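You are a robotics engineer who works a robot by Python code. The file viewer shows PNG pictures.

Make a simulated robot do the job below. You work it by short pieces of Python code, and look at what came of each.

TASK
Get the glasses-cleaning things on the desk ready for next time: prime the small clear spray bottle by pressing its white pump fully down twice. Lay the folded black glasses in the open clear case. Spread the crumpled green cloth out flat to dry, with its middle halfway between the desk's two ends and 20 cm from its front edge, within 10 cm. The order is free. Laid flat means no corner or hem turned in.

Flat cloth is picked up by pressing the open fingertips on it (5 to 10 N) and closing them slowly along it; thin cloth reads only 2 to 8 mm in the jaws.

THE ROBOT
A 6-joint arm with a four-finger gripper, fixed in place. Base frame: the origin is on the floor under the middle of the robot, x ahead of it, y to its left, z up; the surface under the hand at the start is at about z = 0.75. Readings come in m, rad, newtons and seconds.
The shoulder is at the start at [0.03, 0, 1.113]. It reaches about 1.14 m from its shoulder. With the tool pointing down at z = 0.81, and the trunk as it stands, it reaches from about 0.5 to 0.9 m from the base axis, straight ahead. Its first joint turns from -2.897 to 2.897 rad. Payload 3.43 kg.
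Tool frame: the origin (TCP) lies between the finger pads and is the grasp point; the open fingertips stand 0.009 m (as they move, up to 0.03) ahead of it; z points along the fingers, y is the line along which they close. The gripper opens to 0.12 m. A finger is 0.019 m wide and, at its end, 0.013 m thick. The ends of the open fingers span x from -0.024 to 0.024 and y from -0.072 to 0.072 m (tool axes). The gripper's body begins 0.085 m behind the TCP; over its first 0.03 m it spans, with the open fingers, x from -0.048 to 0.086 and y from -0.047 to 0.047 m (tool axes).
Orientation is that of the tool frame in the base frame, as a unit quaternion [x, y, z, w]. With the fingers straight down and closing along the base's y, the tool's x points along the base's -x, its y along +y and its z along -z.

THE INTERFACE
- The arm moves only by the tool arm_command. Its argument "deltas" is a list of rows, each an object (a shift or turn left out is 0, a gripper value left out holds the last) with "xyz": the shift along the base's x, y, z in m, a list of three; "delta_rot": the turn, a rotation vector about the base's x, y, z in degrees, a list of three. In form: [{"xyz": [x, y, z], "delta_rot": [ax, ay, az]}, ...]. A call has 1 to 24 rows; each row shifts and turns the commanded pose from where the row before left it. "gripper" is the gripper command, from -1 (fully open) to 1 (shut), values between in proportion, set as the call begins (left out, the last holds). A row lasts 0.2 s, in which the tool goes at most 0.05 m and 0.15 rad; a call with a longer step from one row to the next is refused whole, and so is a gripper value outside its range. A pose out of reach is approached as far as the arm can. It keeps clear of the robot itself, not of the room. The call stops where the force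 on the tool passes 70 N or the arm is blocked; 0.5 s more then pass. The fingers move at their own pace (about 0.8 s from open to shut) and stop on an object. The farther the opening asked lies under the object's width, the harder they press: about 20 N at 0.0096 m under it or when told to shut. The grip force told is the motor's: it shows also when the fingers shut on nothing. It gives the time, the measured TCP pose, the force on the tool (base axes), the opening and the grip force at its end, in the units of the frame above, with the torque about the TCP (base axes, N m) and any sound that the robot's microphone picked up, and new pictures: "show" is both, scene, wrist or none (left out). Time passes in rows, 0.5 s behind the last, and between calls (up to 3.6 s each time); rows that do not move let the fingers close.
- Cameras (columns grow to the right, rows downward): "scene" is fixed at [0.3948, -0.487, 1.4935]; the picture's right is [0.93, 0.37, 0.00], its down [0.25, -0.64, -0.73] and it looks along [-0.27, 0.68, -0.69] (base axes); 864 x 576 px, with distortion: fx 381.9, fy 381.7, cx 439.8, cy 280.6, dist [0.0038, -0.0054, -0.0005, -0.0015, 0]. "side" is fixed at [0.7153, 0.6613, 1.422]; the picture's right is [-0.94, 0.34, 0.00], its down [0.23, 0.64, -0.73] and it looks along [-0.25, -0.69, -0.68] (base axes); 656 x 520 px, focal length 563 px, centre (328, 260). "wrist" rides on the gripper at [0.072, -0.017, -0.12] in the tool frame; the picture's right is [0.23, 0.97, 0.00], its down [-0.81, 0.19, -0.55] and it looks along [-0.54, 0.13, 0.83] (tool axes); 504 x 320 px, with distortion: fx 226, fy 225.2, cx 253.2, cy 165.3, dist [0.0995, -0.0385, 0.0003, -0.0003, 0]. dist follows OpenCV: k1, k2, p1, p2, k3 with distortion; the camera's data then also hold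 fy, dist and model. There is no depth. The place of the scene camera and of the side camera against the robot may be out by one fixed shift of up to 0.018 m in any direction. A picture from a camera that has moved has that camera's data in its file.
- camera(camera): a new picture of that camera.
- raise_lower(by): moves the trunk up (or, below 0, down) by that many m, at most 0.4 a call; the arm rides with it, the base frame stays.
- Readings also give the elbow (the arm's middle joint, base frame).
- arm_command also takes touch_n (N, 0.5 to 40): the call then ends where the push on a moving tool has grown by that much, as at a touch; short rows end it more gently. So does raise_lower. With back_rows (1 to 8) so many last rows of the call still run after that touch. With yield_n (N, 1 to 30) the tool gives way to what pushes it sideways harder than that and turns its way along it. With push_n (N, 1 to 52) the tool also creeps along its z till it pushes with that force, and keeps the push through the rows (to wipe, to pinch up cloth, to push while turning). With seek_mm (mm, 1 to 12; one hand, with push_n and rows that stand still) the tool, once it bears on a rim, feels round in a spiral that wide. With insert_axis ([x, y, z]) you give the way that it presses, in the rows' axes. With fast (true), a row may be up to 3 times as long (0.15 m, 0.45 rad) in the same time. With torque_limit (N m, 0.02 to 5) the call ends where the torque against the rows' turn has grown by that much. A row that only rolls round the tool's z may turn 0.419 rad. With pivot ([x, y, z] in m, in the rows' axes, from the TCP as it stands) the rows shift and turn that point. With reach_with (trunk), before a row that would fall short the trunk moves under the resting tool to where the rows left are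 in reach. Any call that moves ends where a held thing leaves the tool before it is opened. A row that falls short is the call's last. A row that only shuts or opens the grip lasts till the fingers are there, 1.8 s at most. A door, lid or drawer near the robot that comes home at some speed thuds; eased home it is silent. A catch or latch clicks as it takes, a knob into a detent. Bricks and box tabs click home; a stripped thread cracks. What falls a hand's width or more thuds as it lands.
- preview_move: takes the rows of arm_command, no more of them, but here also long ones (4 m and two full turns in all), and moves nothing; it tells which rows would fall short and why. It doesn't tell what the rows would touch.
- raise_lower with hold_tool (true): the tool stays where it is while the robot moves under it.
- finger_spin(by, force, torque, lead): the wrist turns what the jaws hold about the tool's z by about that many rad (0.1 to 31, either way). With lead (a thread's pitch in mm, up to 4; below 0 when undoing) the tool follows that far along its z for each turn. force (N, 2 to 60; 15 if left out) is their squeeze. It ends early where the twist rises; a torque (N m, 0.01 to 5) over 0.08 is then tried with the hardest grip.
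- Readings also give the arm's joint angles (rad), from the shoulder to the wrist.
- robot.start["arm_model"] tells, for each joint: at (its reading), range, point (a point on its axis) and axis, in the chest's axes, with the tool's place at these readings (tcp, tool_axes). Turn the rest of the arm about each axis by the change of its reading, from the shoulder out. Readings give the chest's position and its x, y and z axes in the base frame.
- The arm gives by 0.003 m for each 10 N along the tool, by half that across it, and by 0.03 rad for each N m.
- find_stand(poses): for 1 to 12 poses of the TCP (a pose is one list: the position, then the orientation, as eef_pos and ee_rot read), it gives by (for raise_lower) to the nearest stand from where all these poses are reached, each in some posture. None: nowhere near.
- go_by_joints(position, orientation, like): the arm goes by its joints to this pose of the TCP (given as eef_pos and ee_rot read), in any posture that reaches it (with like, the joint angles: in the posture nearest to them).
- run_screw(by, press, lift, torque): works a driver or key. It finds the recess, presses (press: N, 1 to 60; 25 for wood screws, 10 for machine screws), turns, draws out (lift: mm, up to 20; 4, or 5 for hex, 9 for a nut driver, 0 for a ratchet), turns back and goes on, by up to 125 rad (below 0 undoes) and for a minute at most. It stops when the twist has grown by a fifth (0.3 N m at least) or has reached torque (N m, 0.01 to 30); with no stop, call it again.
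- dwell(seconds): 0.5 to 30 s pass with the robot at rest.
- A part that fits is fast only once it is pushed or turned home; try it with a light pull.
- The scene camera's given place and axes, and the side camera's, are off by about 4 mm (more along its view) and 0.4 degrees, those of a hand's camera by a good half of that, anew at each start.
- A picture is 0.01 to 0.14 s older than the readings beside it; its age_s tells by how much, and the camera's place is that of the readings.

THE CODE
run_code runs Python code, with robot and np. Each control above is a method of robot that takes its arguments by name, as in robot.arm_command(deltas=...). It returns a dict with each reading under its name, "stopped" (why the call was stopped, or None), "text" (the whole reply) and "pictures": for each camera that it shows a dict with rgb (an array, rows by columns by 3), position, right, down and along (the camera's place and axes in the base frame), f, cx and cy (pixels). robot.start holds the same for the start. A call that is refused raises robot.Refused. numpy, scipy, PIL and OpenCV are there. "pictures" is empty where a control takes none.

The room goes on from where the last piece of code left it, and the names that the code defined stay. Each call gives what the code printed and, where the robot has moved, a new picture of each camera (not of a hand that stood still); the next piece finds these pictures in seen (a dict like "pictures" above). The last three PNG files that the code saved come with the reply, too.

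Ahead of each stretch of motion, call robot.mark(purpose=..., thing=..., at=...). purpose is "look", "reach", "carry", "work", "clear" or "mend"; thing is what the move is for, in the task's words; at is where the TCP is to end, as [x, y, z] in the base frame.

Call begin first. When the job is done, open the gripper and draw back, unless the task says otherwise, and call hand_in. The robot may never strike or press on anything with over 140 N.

Request:
begin()

```text
The code runs in /workdir/runs/start0.
clock: 0.0
eef_pos: [0.3598, 0.3429, 1.0646]
ee_rot: [0.0, 1.0, 0.0, 0.0]
force: [-0.1, 0.1, -0.8]
ft_torque: [0.0, -0.03, -0.02]
opening: 0.1196
gripper_force: 0.1
joint angles: [-0.805, 0.133, 0.0, 2.164, 0.0, 1.569, 0.805]
elbow: [0.0665, 0.0398, 1.5256]
trunk travel left (down, up): [-0.1, 0.44]
chest position: [0.001, 0.0019, 1.1123]
chest axes: [[1.0, -0.0002, -0.0016], [0.0002, 1.0, -0.0019], [0.0016, 0.0019, 1.0]]
at 0 s; pictures: scene, wrist, side
```

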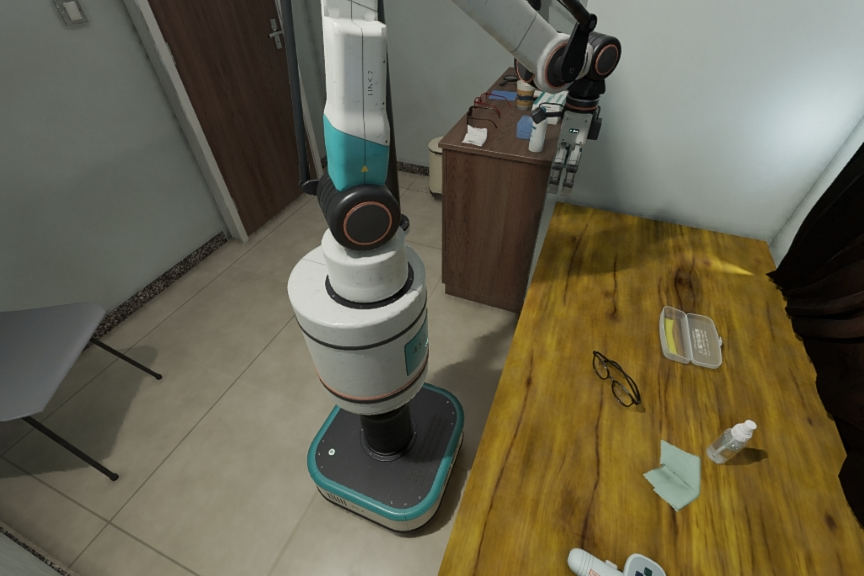

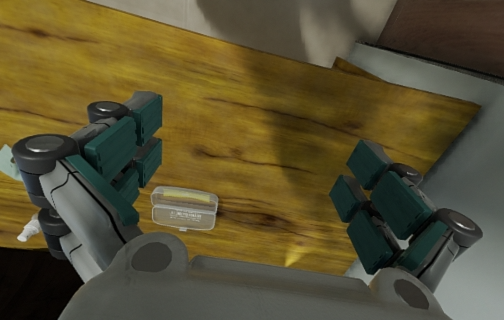

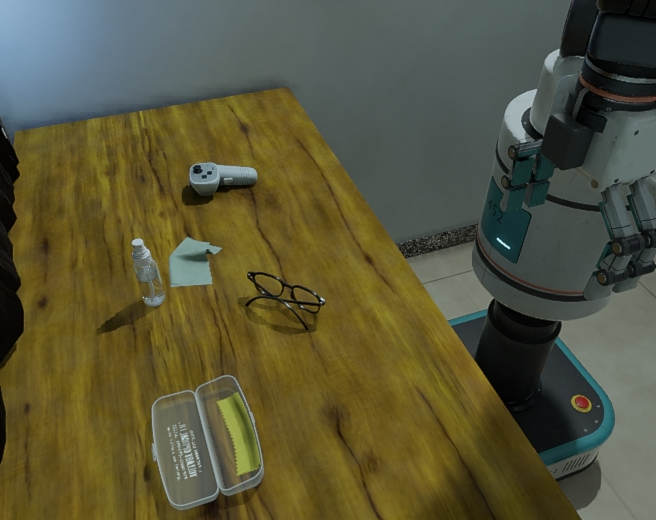

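```python
import cv2, json
from PIL import Image
print(robot.start.keys())
for k,v in robot.start.items():
    if k not in('pictures','text'): print(k, v)
P=robot.start['pictures']
for c in P:
    print(c,{k:v for k,v in P[c].items() if k!='rgb'})
def crop(p,x0,y0,x1,y1,s,name):
    im=p['rgb'] if isinstance(p,dict) else p
    c=im[y0:y1,x0:x1]
    c=cv2.resize(c,None,fx=s,fy=s,interpolation=cv2.INTER_CUBIC)
    Image.fromarray(c).save(name)
crop(P['scene'],570,290,790,530,5,'a.png')
crop(P['side'],110,210,350,350,5,'b.png')
crop(P['side'],130,360,290,520,6,'c.png')
```

```text
dict_keys(['stopped', 'text', 'clock', 'eef_pos', 'ee_rot', 'force', 'ft_torque', 'opening', 'gripper_force', 'joint angles', 'elbow', 'trunk travel left (down, up)', 'chest position', 'chest axes', 'pictures', 'arm_model'])
stopped None
clock 0.0
eef_pos [0.3598, 0.3429, 1.0646]
ee_rot [0.0, 1.0, 0.0, 0.0]
force [-0.1, 0.1, -0.8]
ft_torque [0.0, -0.03, -0.02]
opening 0.1196
gripper_force 0.1
joint angles [-0.805, 0.133, 0.0, 2.164, 0.0, 1.569, 0.805]
elbow [0.0665, 0.0398, 1.5256]
trunk travel left (down, up) [-0.1, 0.44]
chest position [0.001, 0.0019, 1.1123]
chest axes [[1.0, -0.0002, -0.0016], [0.0002, 1.0, -0.0019], [0.0016, 0.0019, 1.0]]
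arm_model {'at': [-0.80442, 0.13265, 0.0, 2.16473, 0.00017, 1.56975, 0.8046], 'range': [[-2.86234, 2.86234], [-0.90757, 1.46608], [0.0, 0.0], [0.48869, 2.9147], [-2.86234, 2.86234], [-2.00713, 2.00713], [-3.00197, 3.00197]], 'point': [[0.0285, -0.0018, -0.1742], [0.0282, -0.0021, 0.0008], [0.0395, 0.0095, 0.1245], [0.0657, 0.0367, 0.4133], [0.2868, 0.2664, 0.1992], [0.3561, 0.3385, 0.1994], [0.3563, 0.3387, 0.1344]], 'axis': [[0.0016, 0.0019, -1.0], [0.0, 0.0, 0.0], [0.0, 0.0, 0.0], [0.0, 0.0, 0.0], [0.6935, 0.7205, 0.0025], [-0.7205, 0.6935, 0.0003], [0.0023, 0.0028, -1.0]], 'slides': [False, False, False, False, False, False, False], 'tcp': [0.3567, 0.3391, -0.0436], 'tool_axes': [[-1.0, 0.0001, -0.0023], [0.0001, 1.0, 0.0028], [0.0023, 0.0028, -1.0]]}
scene {'position': array([ 0.3948, -0.487 ,  1.4935]), 'right': array([0.9286, 0.3712, 0.    ]), 'down': array([ 0.2545, -0.6366, -0.728 ]), 'along': array([-0.2702,  0.676 , -0.6855]), 'f': 381.9, 'cx': 439.8, 'cy': 280.6, 'fy': 381.7, 'dist': array([ 0.0038, -0.0054, -0.0005, -0.0015,  0.    ]), 'model': 'radial', 'age_s': 0.11}
wrist {'position': array([0.2884, 0.3254, 1.1843]), 'right': array([-2.308e-01,  9.730e-01, -8.000e-04]), 'down': array([0.8115, 0.193 , 0.5516]), 'along': array([ 0.5368,  0.1266, -0.8341]), 'f': 226.0, 'cx': 253.2, 'cy': 165.3, 'fy': 225.2, 'dist': array([ 0.0995, -0.0385,  0.0003, -0.0003,  0.    ]), 'model': 'radial', 'age_s': 0.08}
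side {'position': array([0.7153, 0.6613, 1.422 ]), 'right': array([-0.9415,  0.337 ,  0.    ]), 'down': array([ 0.2297,  0.6418, -0.7317]), 'along': array([-0.2466, -0.6888, -0.6817]), 'f': 563.0, 'cx': 328.0, 'cy': 260.0, 'age_s': 0.09}
at 0 s; pictures: a.png, b.png, c.png
```

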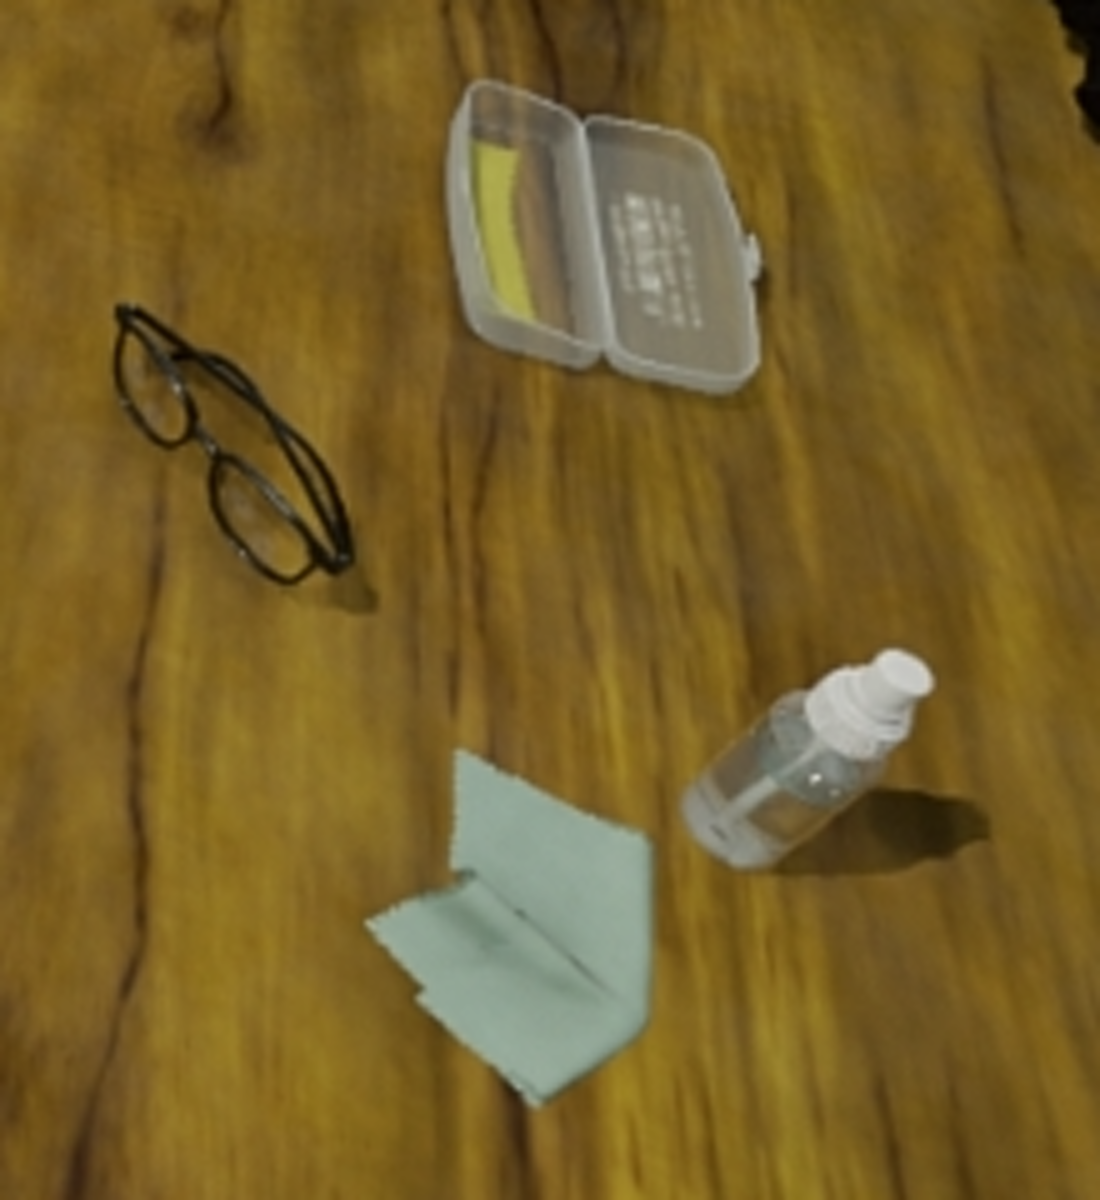

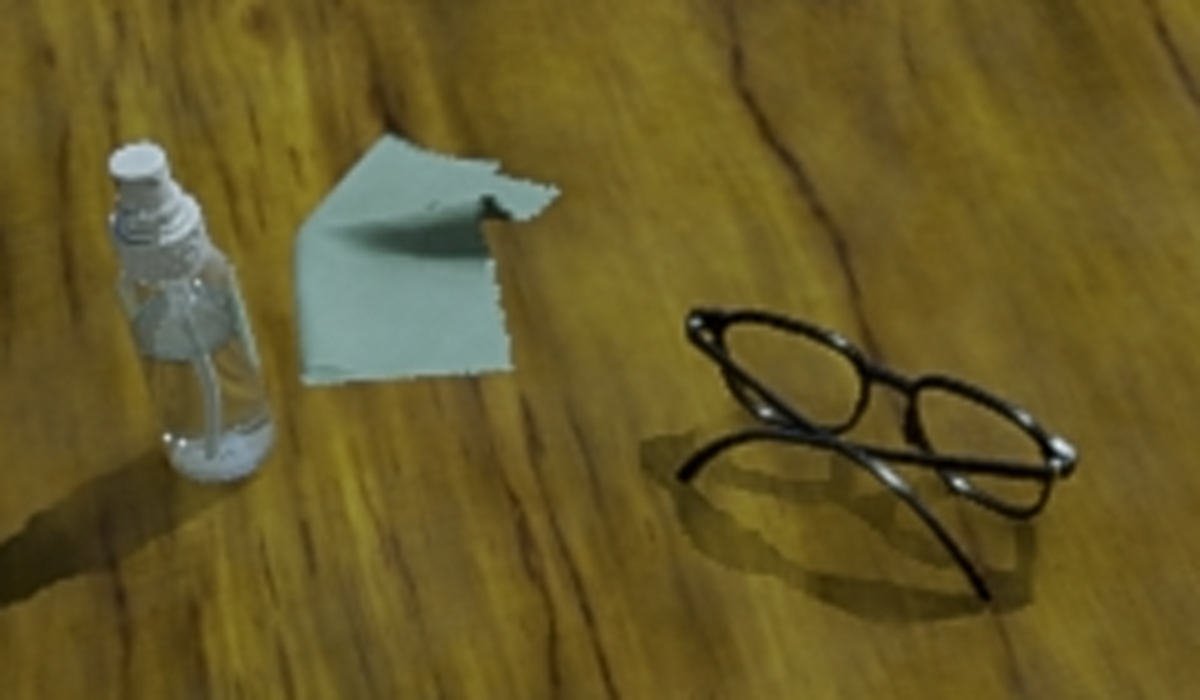

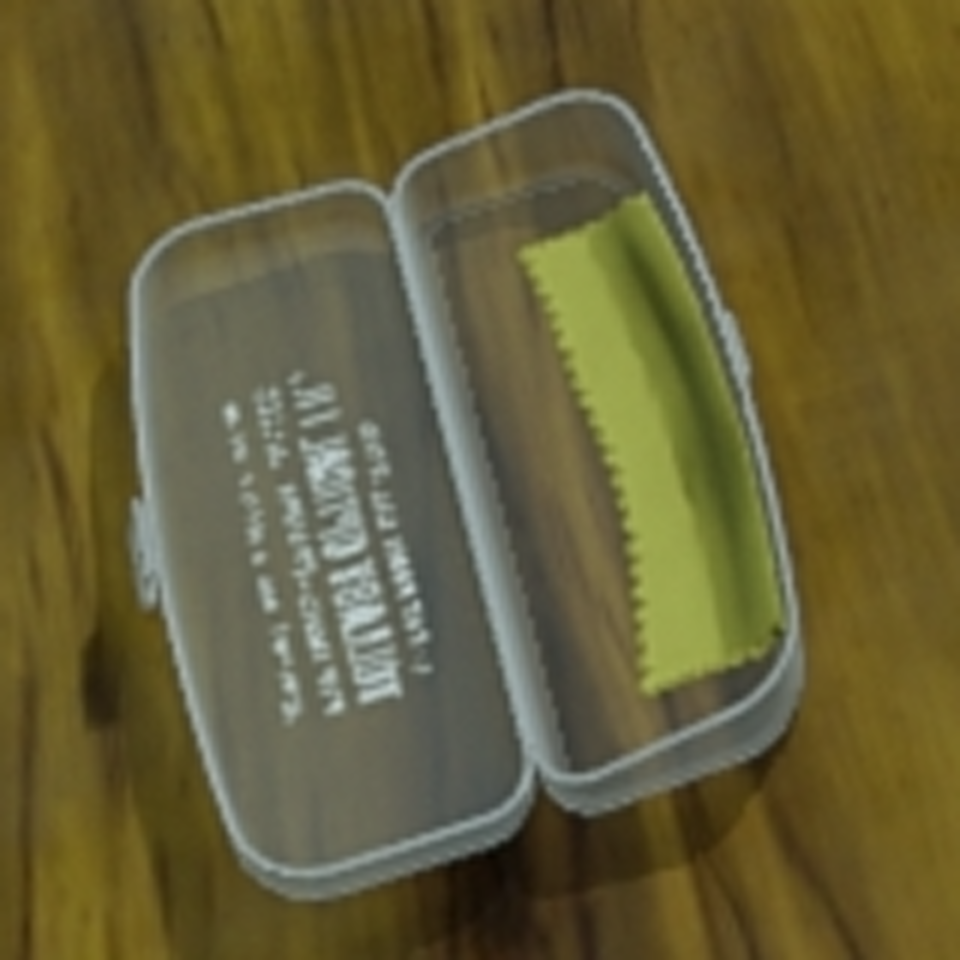

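```python
def Kd(p):
    K=np.array([[p['f'],0,p['cx']],[0,p.get('fy',p['f']),p['cy']],[0,0,1]])
    return K,np.array(p.get('dist',np.zeros(5)),float)
def ray(p,u,v):
    K,d=Kd(p)
    n=cv2.undistortPoints(np.array([[[u,v]]],float),K,d)[0,0]
    r=n[0]*np.array(p['right'])+n[1]*np.array(p['down'])+np.array(p['along'])
    return np.array(p['position']),r/np.linalg.norm(r)
def onz(p,u,v,z=0.75):
    o,r=ray(p,u,v); return o+r*(z-o[2])/r[2]
def proj(p,X):
    X=np.atleast_2d(X).astype(float)
    R=np.array([p['right'],p['down'],p['along']])
    Xc=(X-p['position'])@R.T
    K,d=Kd(p)
    return cv2.projectPoints(Xc,np.zeros(3),np.zeros(3),K,d)[0][:,0]
def tri(obs):
    A=np.zeros((3,3));b=np.zeros(3);rs=[]
    for p,u,v in obs:
        o,r=ray(p,u,v);M=np.eye(3)-np.outer(r,r);A+=M;b+=M@o;rs.append((o,M))
    X=np.linalg.solve(A,b)
    return X,[round(float(np.linalg.norm(M@(X-o))),4) for o,M in rs]
def cp(x0,y0,s,u,v): return (x0+(u+.5)/s-.5,y0+(v+.5)/s-.5)
np.set_printoptions(precision=4,suppress=True)
S,D,W=P['scene'],P['side'],P['wrist']
a=lambda u,v:(S,*cp(570,290,5,u,v))
b=lambda u,v:(D,*cp(110,210,5,u,v))
c=lambda u,v:(D,*cp(130,360,6,u,v))
print('pump top',tri([a(904,672),b(137,160)]))
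print('bottle base',tri([a(735,825),b(220,450)]))
print('cloth A',tri([a(457,748),b(511,369)]))
print('cloth B',tri([a(648,836),b(303,383)]))
print('cloth C',tri([a(364,923),b(561,191)]))
print('cloth D',tri([a(537,1107),b(388,133)]))
print('cloth E',tri([a(416,998),b(500,163)]))
print('cloth F',tri([a(648,1025),b(298,235)]))
print('cloth ridge',tri([a(468,875),b(484,198)]))
print('hinge L',tri([a(125,312),b(1068,462)]))
print('hinge R',tri([a(342,563),b(697,322)]))
print('bridge',tri([a(205,440),b(888,378)]))
print('case hinge near',tri([a(606,352),c(393,200)]))
print('case hinge far',tri([a(583,125),c(532,760)]))
print('latch',tri([a(752,255),c(143,550)]))
for nm,p,u,v in [('s far-left',S,556,202),('s far-right',S,768,241),('s front',S,438,575),('d corner',D,288,87),('d corner2',D,15,131),('d front',D,578,519),('w corner',W,482,104),('w front',W,75,0),('w',W,334,70),('w back',W,340,276)]:
    print(nm,onz(p,u,v))
def ortho(p,x0,x1,y0,y1,z,res=0.0005):
    xs=np.arange(x1,x0,-res);ys=np.arange(y1,y0,-res)
    X,Y=np.meshgrid(xs,ys,indexing='ij')
    pts=np.stack([X.ravel(),Y.ravel(),np.full(X.size,z)],1)
    R=np.array([p['right'],p['down'],p['along']]);Xc=(pts-p['position'])@R.T
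    x=Xc[:,0]/Xc[:,2];y=Xc[:,1]/Xc[:,2];K,d=Kd(p);r2=x*x+y*y
    k=1+d[0]*r2+d[1]*r2*r2
    xd=x*k+2*d[2]*x*y+d[3]*(r2+2*x*x);yd=y*k+d[2]*(r2+2*y*y)+2*d[3]*x*y
    u=(K[0,0]*xd+K[0,2]);v=(K[1,1]*yd+K[1,2]);bad=(Xc[:,2]<0)|(r2>2.6);u[bad]=-10
    return cv2.remap(p['rgb'],u.reshape(X.shape).astype(np.float32),v.reshape(X.shape).astype(np.float32),cv2.INTER_CUBIC)
Image.fromarray(np.vstack([ortho(S,.2,1.0,-.9,.8,.75,.0015),ortho(D,.2,1.0,-.9,.8,.75,.0015)])).save('a.png')
crop(W,0,0,504,320,3,'b.png')
crop(D,470,100,656,320,5,'c.png')
```

```text
pump top (array([ 0.7684, -0.0157,  0.8813]), [0.0007, 0.0007])
bottle base (array([ 0.7709, -0.0149,  0.7594]), [0.0003, 0.0003])
cloth A (array([ 0.6748, -0.0209,  0.7578]), [0.0007, 0.0007])
cloth B (array([ 0.7401, -0.0331,  0.7617]), [0.0011, 0.0011])
cloth C (array([ 0.6413, -0.1035,  0.7574]), [0.0001, 0.0001])
cloth D (array([ 0.6946, -0.1486,  0.7635]), [0.0004, 0.0004])
cloth E (array([ 0.6588, -0.1244,  0.7585]), [0.0003, 0.0003])
cloth F (array([ 0.7327, -0.1058,  0.7626]), [0.0003, 0.0003])
cloth ridge (array([ 0.6691, -0.0834,  0.7793]), [0.0004, 0.0004])
hinge L (array([0.5264, 0.1136, 0.7955]), [0.0005, 0.0005])
hinge R (array([0.6181, 0.0183, 0.797 ]), [0.0001, 0.0001])
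bridge (array([0.5658, 0.0595, 0.7934]), [0.0017, 0.0017])
case hinge near (array([0.7367, 0.1922, 0.7715]), [0.0014, 0.0014])
case hinge far (array([0.7334, 0.3333, 0.7767]), [0.0013, 0.0013])
latch (array([0.7988, 0.2666, 0.7829]), [0.0013, 0.0013])
s far-left [0.3396 0.7903 0.75  ]
s far-right [1.0099 0.8077 0.75  ]
s front [ 0.3487 -0.3778  0.75  ]
d corner [ 0.3471 -0.6772  0.75  ]
d corner2 [ 1.0084 -0.6763  0.75  ]
d front [0.3464 0.5003 0.75  ]
w corner [0.3362 0.7731 0.75  ]
w front [0.3409 0.0647 0.75  ]
w [0.338  0.4834 0.75  ]
w back [0.9248 0.7669 0.75  ]
at 0 s; pictures: a.png, b.png, c.png
```

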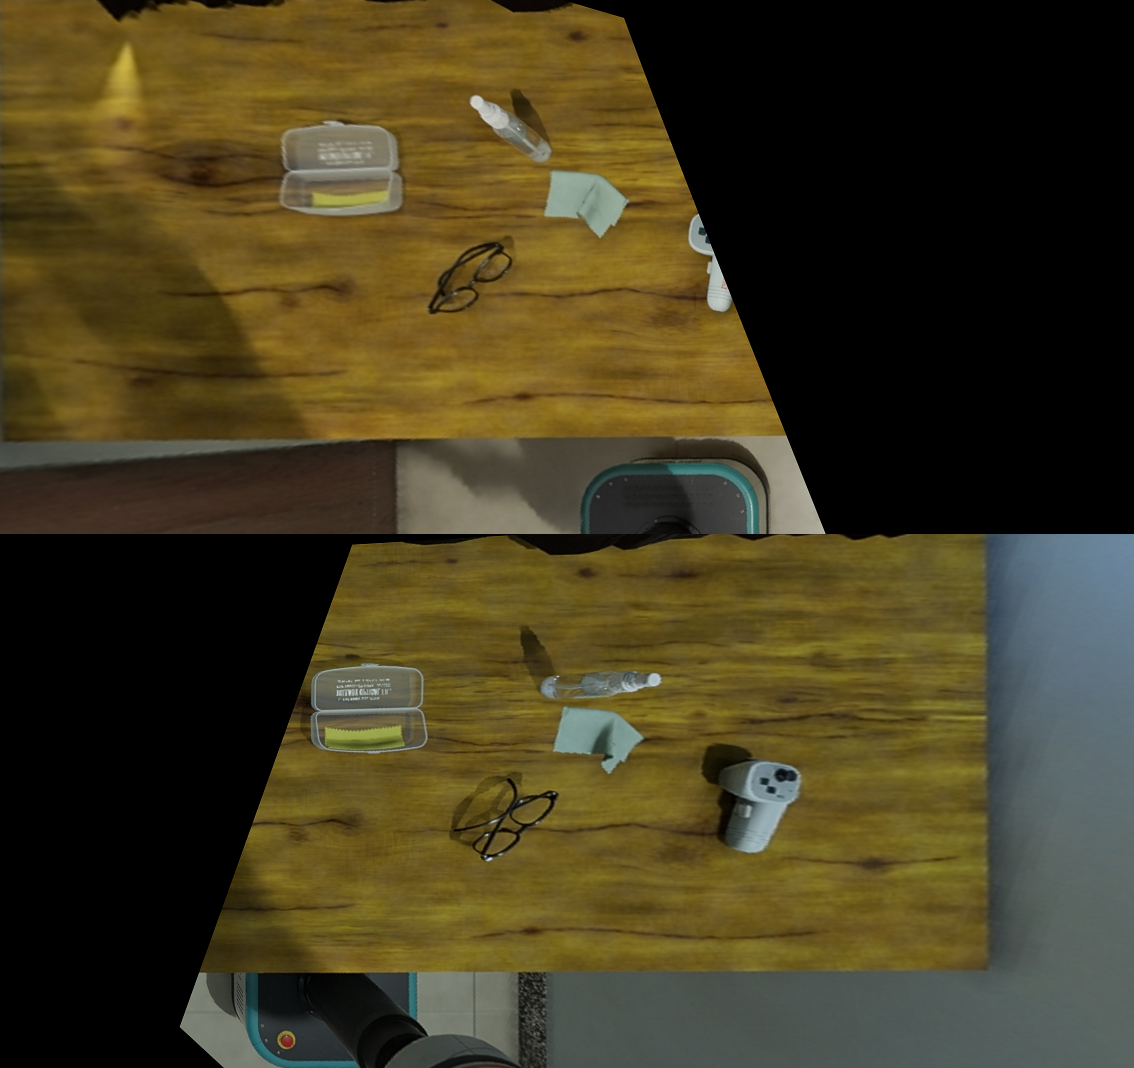

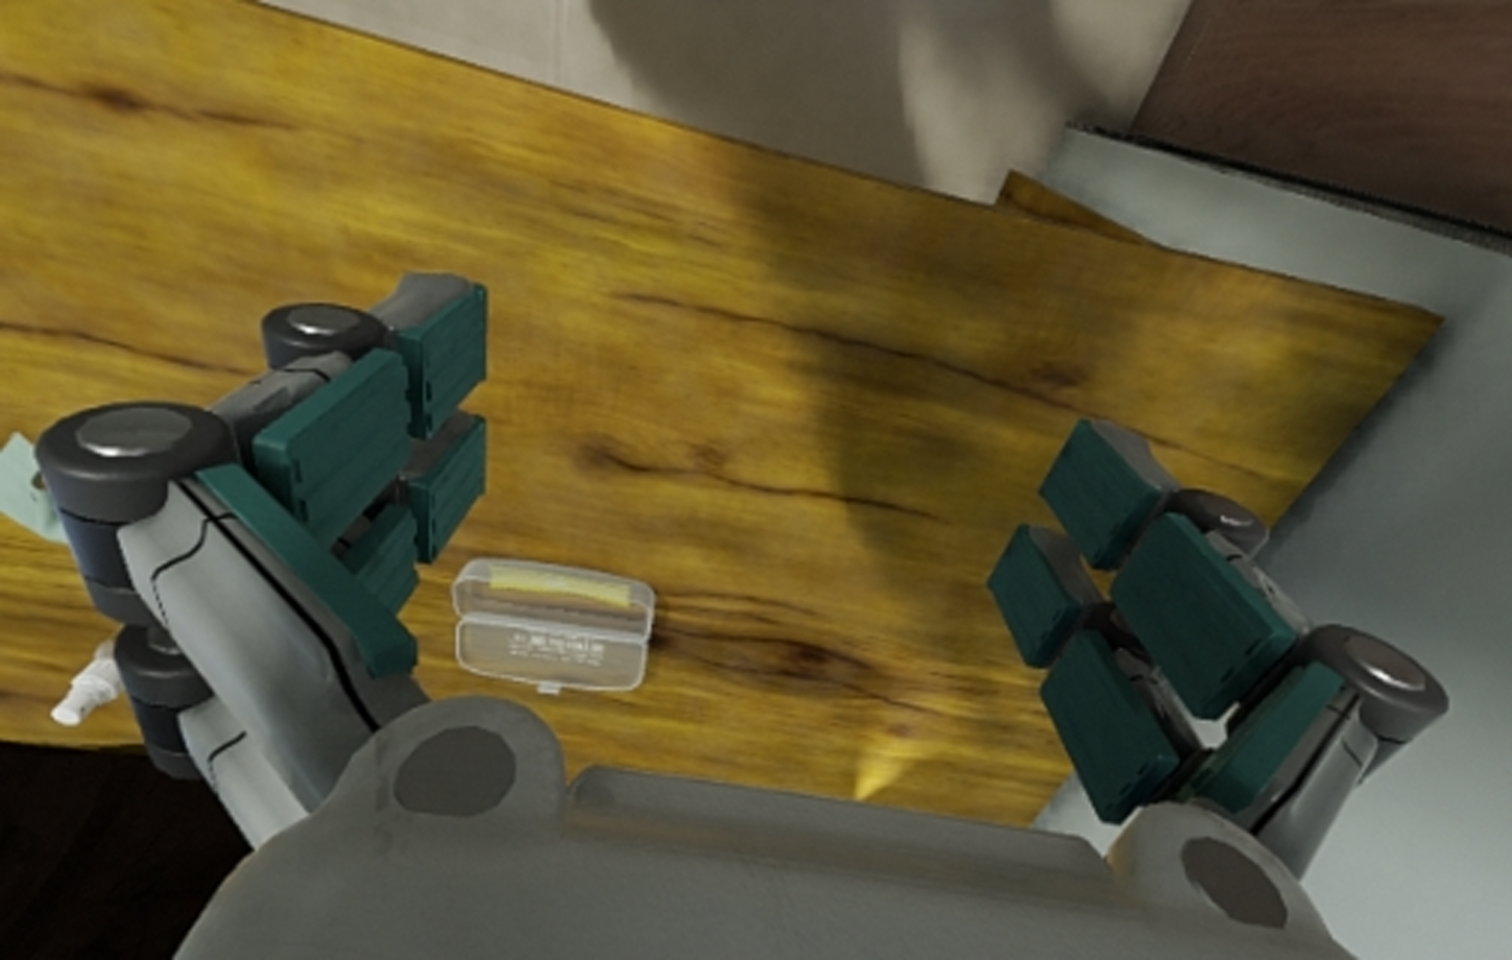

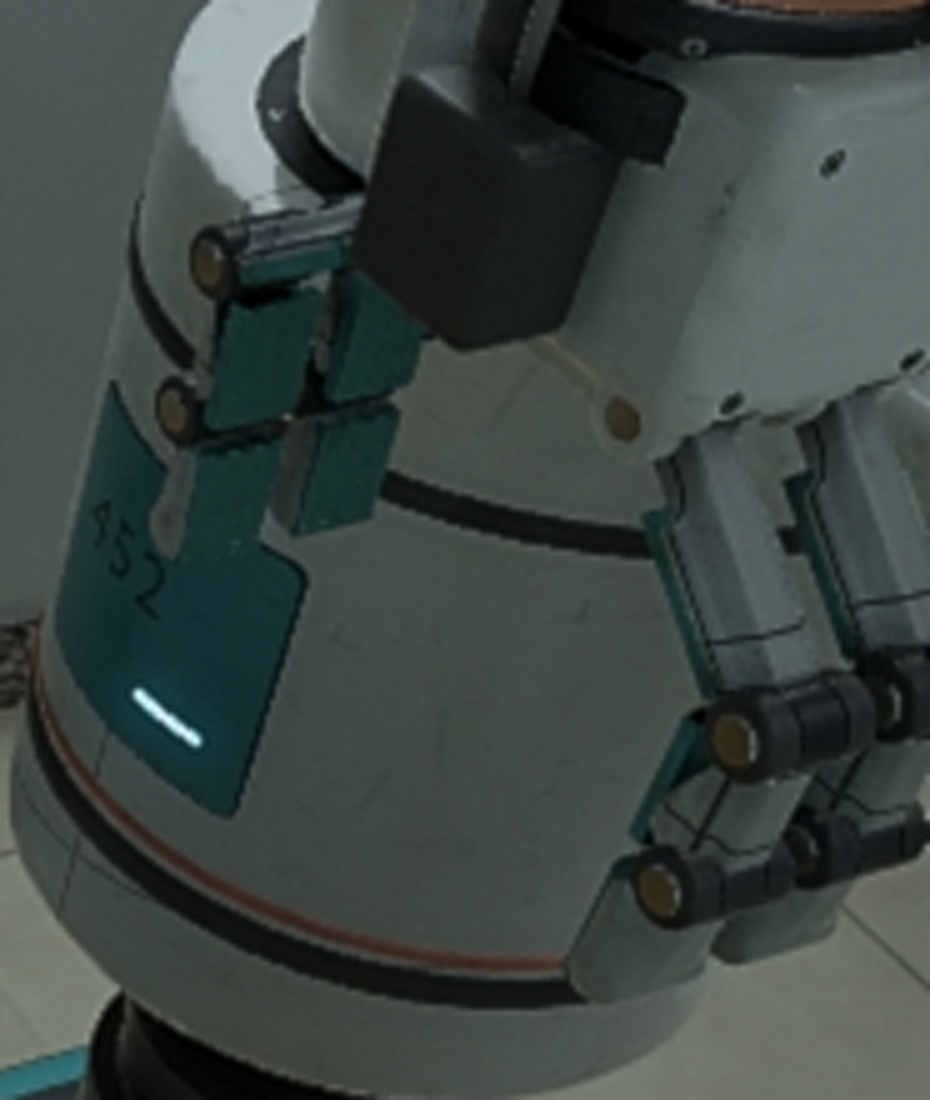

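```python
def avg(cam,n=8):
    ps=[robot.camera(camera=cam)['pictures'][cam] for _ in range(n)]
    p=dict(ps[-1]); st=np.stack([q['rgb'].astype(float) for q in ps])
    p['rgb']=st.mean(0).round().astype(np.uint8); p['sd']=st.std(0).mean()
    return p
r=robot.camera(camera='scene');print(r['text'])
S0=avg('scene',6);D0=avg('side',6);W0=avg('wrist',4)
print(S0['sd'],D0['sd'],W0['sd'])
def crop(p,x0,y0,x1,y1,s,name=None,g=1.0):
    im=p['rgb'] if isinstance(p,dict) else p
    c=im[y0:y1,x0:x1]
    c=cv2.resize(c,None,fx=s,fy=s,interpolation=cv2.INTER_LANCZOS4)
    if g!=1: c=(255*(c/255.)**g).astype(np.uint8)
    if name: Image.fromarray(c).save(name)
    return c
crop(S0,580,340,660,420,12,'a.png',.7)
crop(D0,235,260,335,340,12,'b.png',.7)
Image.fromarray(np.hstack([crop(S0,635,435,710,515,10),crop(D0,160,222,235,302,10)])).save('c.png')
```

```text
taken
0.6680934413383184 0.6626144706596738 3.91307464355585
at 0 s; pictures: a.png, b.png, c.png
```

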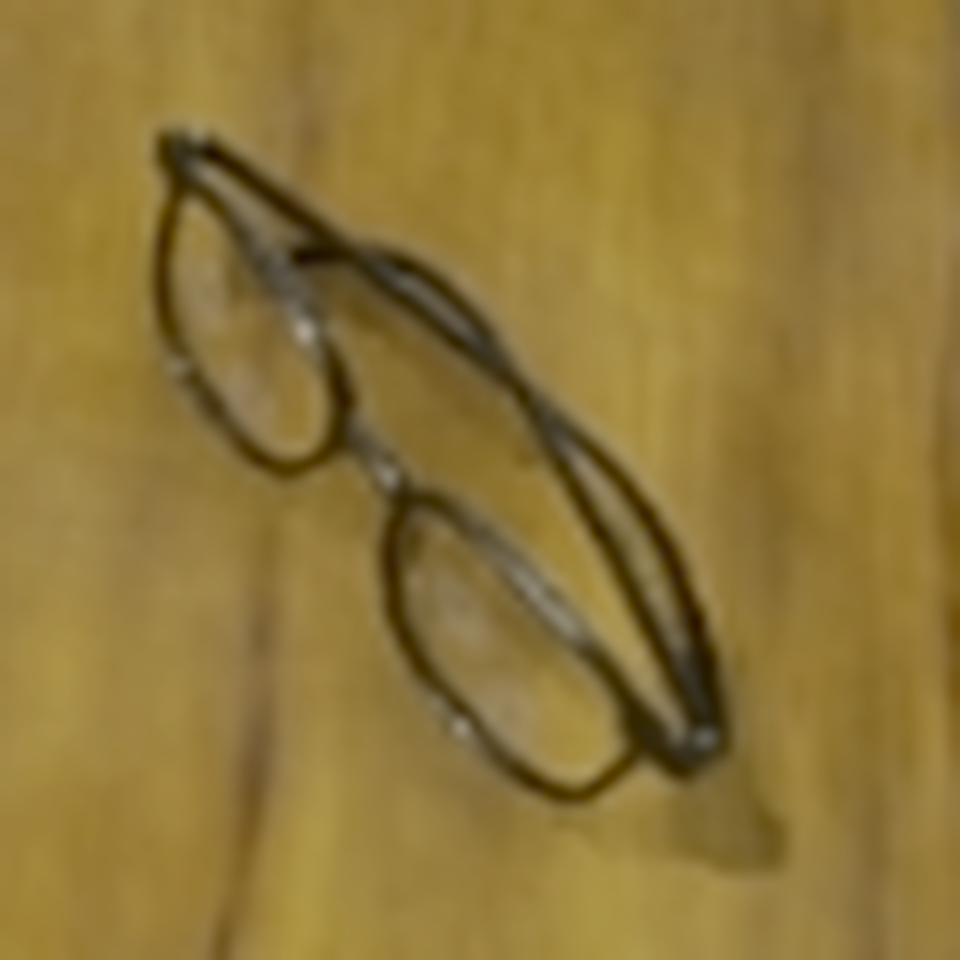

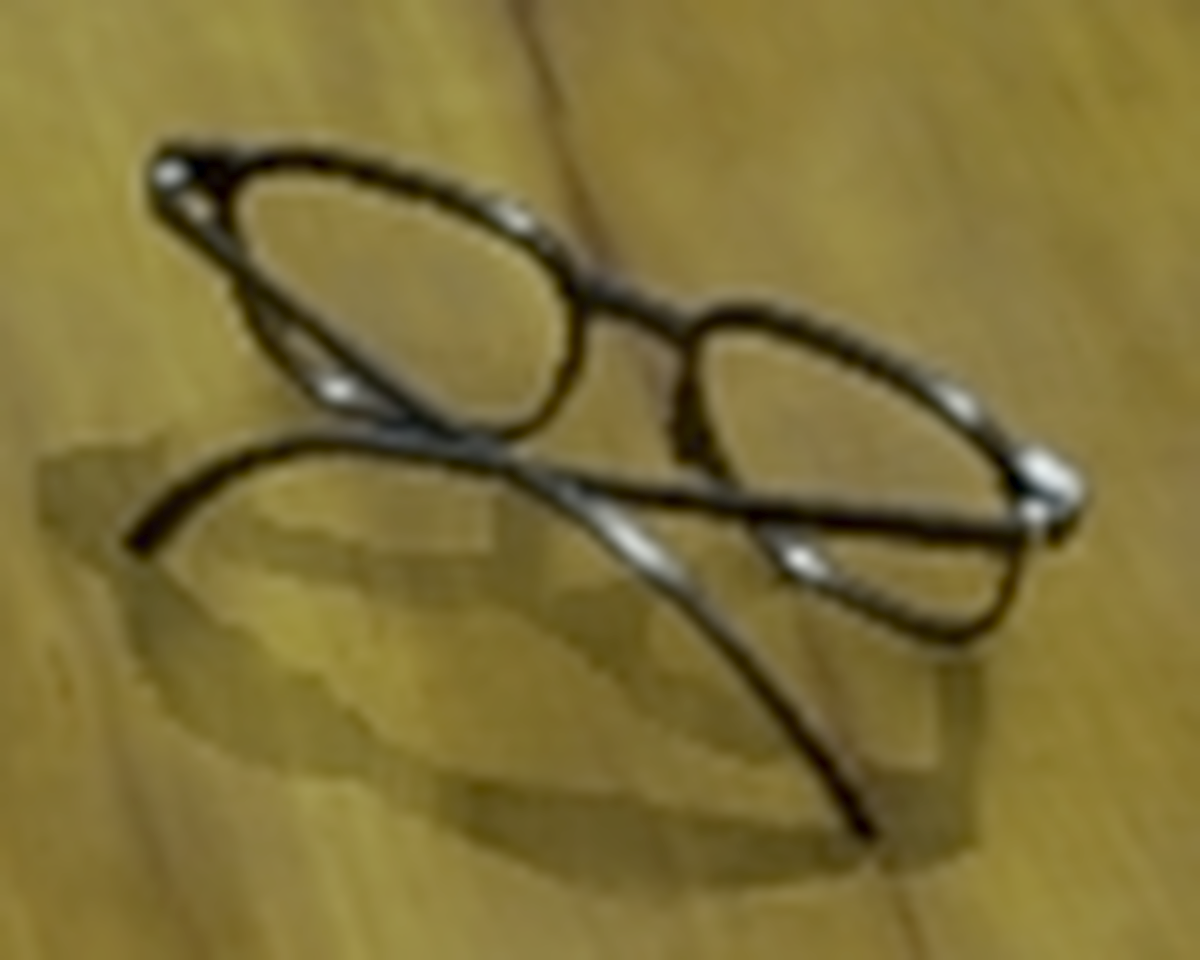

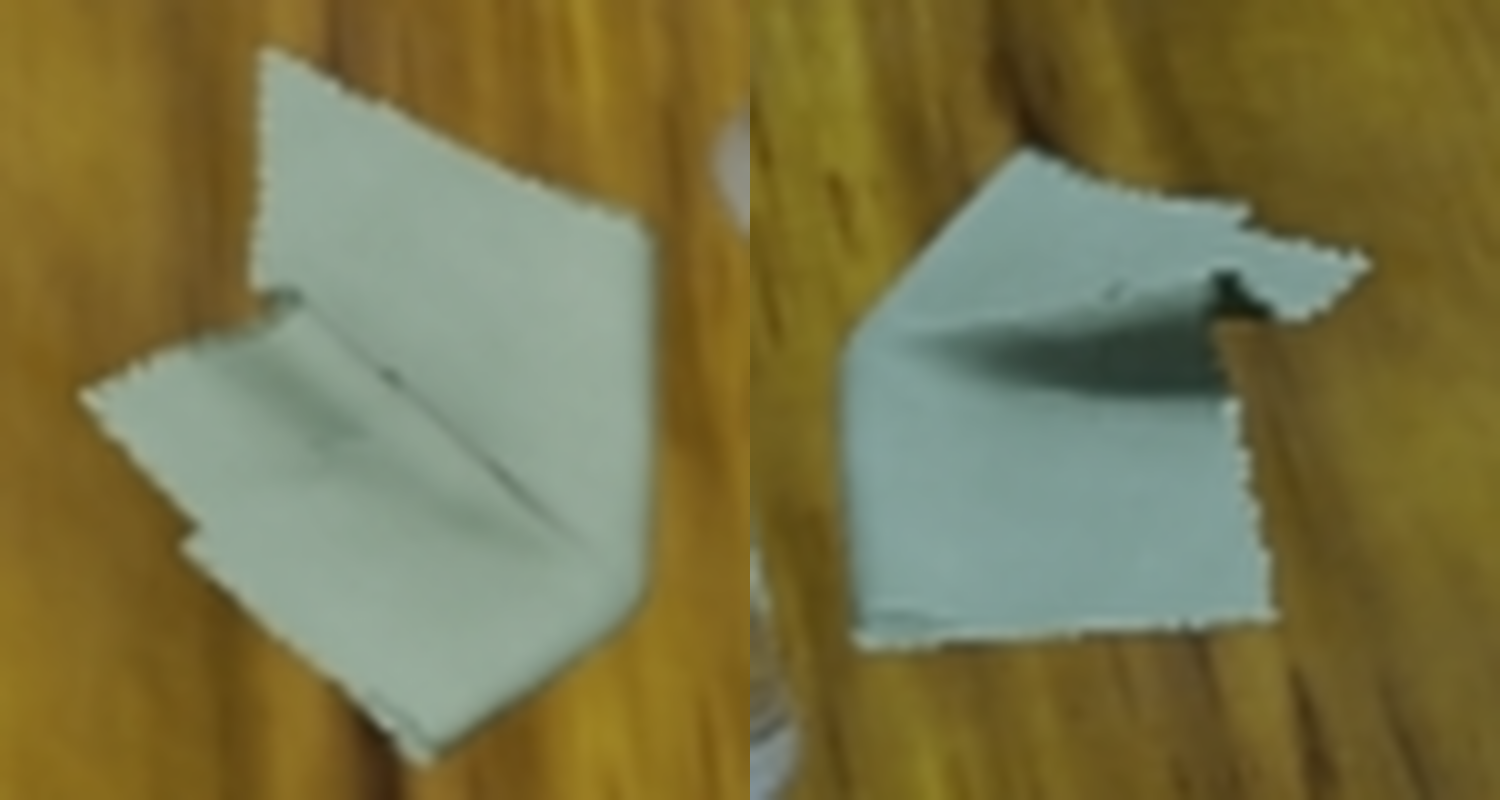

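```python
from scipy.spatial.transform import Rotation as Rot
from scipy.optimize import least_squares
def woodmask(im):
    h=cv2.cvtColor(im,cv2.COLOR_RGB2HSV)
    return (h[...,0]>10)&(h[...,0]<32)&(h[...,1]>130)&(h[...,2]>25)
def hp(im,s1=1.0,s2=8):
    g=np.log(im[...,:2].astype(np.float32).mean(2)+5)
    return cv2.GaussianBlur(g,(0,0),s1)-cv2.GaussianBlur(g,(0,0),s2)
def match(p,q,zp,zq,box=(.35,.95,-.4,.7),res=.001,h=30,srch=22,thr=.75,step=30,s1=1.2):
    x0,x1,y0,y1=box
    A=ortho(p,x0,x1,y0,y1,zp,res);B=ortho(q,x0,x1,y0,y1,zq,res)
    ma=cv2.erode(woodmask(A).astype(np.uint8),np.ones((7,7)));mb=cv2.erode(woodmask(B).astype(np.uint8),np.ones((7,7)))
    a_=hp(A,s1);b_=hp(B,s1);out=[]
    for i in range(h+srch,A.shape[0]-h-srch,step):
        for j in range(h+srch,A.shape[1]-h-srch,step):
            if ma[i-h:i+h,j-h:j+h].mean()<.99 or mb[i-h:i+h,j-h:j+h].mean()<.99: continue
            m=cv2.matchTemplate(b_[i-h-srch:i+h+srch,j-h-srch:j+h+srch],a_[i-h:i+h,j-h:j+h],cv2.TM_CCOEFF_NORMED)
            k=np.unravel_index(m.argmax(),m.shape)
            if m[k]<thr or min(k)==0 or max(k)==2*srch: continue
            f=lambda l,c,r:(l-r)/(2*(l-2*c+r))
            di=k[0]-srch+f(m[k[0]-1,k[1]],m[k],m[k[0]+1,k[1]]);dj=k[1]-srch+f(m[k[0],k[1]-1],m[k],m[k[0],k[1]+1])
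            XA=[x1-i*res,y1-j*res,zp];XB=[x1-(i+di)*res,y1-(j+dj)*res,zq]
            out.append((proj(p,XA)[0],proj(q,XB)[0],m[k],np.array(XB)-XA))
    return out
mSD=match(S0,D0,.756,.756);mSW=match(S0,W0,.756,.75);mDW=match(D0,W0,.756,.75)
for m in (mSD,mSW,mDW):
    d=np.array([x[3] for x in m]);print(len(m),np.median(d,0),d.std(0))
a=lambda u,v:(S0,*cp(580,340,12,u,v))
b=lambda u,v:(D0,*cp(235,260,12,u,v))
G={}
for n,o in dict(hL=[a(175,145),b(1068,505)],hR=[a(700,750),b(168,175)],br=[a(375,460),b(640,310)],cross=[a(525,395),b(510,465)],tipL=[a(290,258),b(872,835)],rimL=[a(210,415),b(890,615)],rimR=[a(500,760),b(410,425)]).items():
    G[n]=tri(o);print(n,G[n])
print('tipR',onz(*b(135,548),.758),'tipL',onz(*b(872,835),.758))
```

```text
177 [ 0.0016 -0.0025  0.    ] [0.0013 0.0009 0.    ]
174 [-0.0052 -0.0138 -0.006 ] [0.0019 0.0028 0.    ]
56 [-0.0076 -0.01   -0.006 ] [0.0005 0.0018 0.    ]
hL (array([0.5256, 0.1137, 0.7961]), [0.0008, 0.0008])
hR (array([0.6183, 0.0185, 0.797 ]), [0.0006, 0.0006])
br (array([0.5656, 0.0596, 0.7929]), [0.0009, 0.0009])
cross (array([0.5892, 0.082 , 0.7945]), [0.0011, 0.0011])
tipL (array([0.5561, 0.1266, 0.7588]), [0.0014, 0.0014])
rimL (array([0.5436, 0.0882, 0.7552]), [0.001, 0.001])
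rimR (array([0.5957, 0.0337, 0.7562]), [0.0025, 0.0025])
tipR [0.634  0.0457 0.758 ] tipL [0.5573 0.1256 0.758 ]
at 0 s; pictures: none, as the robot has not moved
```

```python
def adj(p,dt,dr):
    q=dict(p);R=Rot.from_rotvec(dr)
    q['position']=np.array(p['position'])+dt
    for k in('right','down','along'): q[k]=R.apply(np.array(p[k]))
    return q
def adjw(p,dt,dr):
    R=np.array([p['right'],p['down'],p['along']]).T
    return adj(p,R@dt,R@dr)
def rays(p,uv):
    K,d=Kd(p);n=cv2.undistortPoints(np.array(uv,float).reshape(-1,1,2),K,d)[:,0]
    r=n[:,:1]*p['right']+n[:,1:]*p['down']+p['along'];return r
def onzs(p,uv,z):
    r=rays(p,uv);return p['position']+r*((z-p['position'][2])/r[:,2:])
cal=np.zeros(22);cal[21]=.75
def C(p,kind,x=None):
    x=cal if x is None else x
    if kind=='scene': return adj(p,x[0:3]+x[3:6],x[6:9])
    if kind=='side': return adj(p,x[0:3]+x[9:12],x[12:15])
    return adjw(p,x[15:18],x[18:21])
pairs=[(S0,'scene',D0,'side',mSD),(S0,'scene',W0,'wrist',mSW),(D0,'side',W0,'wrist',mDW)]
pts3=[]   # lists of (pic,kind,u,v) for the same point
known=[]  # (pic,kind,u,v,X)
zprior=[.75,.004]
def resid(x):
    r=[x[0:3]/.01,x[3:6]/.003,x[6:9]/.005,x[9:12]/.003,x[12:15]/.005,x[15:18]/.0015,x[18:21]/.003,[(x[21]-zprior[0])/zprior[1]]]
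    for p,k,q,l,m in pairs:
        if not m: continue
        A=onzs(C(p,k,x),[t[0] for t in m],x[21]);B=onzs(C(q,l,x),[t[1] for t in m],x[21])
        e=((A-B)[:,:2]/[.001,.002]).ravel(); r.append(e/(1+e*e/2)**.35)
    for obs in pts3:
        o=[(C(p,k,x),u,v) for p,k,u,v in obs];X,_=tri(o)
        for p,u,v in o: r.append((proj(p,X)[0]-[u,v])/.5)
    for p,k,u,v,X in known: r.append((proj(C(p,k,x),X)[0]-[u,v])/.7)
    return np.concatenate(r)
def fit():
    global cal
    s=least_squares(resid,cal,x_scale=.003,diff_step=None);cal=s.x
    print('shift',cal[:3],'S',cal[3:9],'D',cal[9:15],'W',cal[15:21],'z',cal[21],'rms',np.sqrt((s.fun[22:]**2).mean()))
fit()
Sc,Dc,Wc=C(S0,'scene'),C(D0,'side'),C(W0,'wrist')
a=lambda u,v:(Sc,*cp(580,340,12,u,v))
b=lambda u,v:(Dc,*cp(235,260,12,u,v))
for n,o in dict(hL=[a(175,145),b(1068,505)],hR=[a(700,750),b(168,175)],br=[a(375,460),b(640,310)],cross=[a(525,395),b(510,465)],tipL=[a(290,258),b(872,835)]).items():
    G[n]=tri(o);print(n,G[n])
Image.fromarray(np.vstack([np.hstack([ortho(p,.65,.82,.14,.37,z,.0005) for p in (Sc,Dc,Wc)]) for z in (.768,.776)])).save('a.png')
crop(S0,650,295,735,380,12,'b.png')
crop(S0,530,90,620,205,9,'c.png',.7)
```

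```text
shift [-0.0045 -0.009  -0.0087] S [ 0.001  -0.0005 -0.0028  0.0025  0.0031 -0.0055] D [-0.0014 -0.0003  0.002   0.0009 -0.0019 -0.0011] W [ 0.0002  0.0003 -0.0002 -0.0039  0.0025  0.0002] z 0.7487001441419161 rms 0.22315515835123137
hL (array([0.5213, 0.1041, 0.7877]), [0.0007, 0.0007])
hR (array([0.6136, 0.0082, 0.7883]), [0.0005, 0.0005])
br (array([0.5611, 0.0497, 0.7844]), [0.0004, 0.0004])
cross (array([0.5848, 0.072 , 0.7859]), [0.0002, 0.0002])
tipL (array([0.5519, 0.1169, 0.7503]), [0.0, 0.0])
at 0 s; pictures: a.png, b.png, c.png
```

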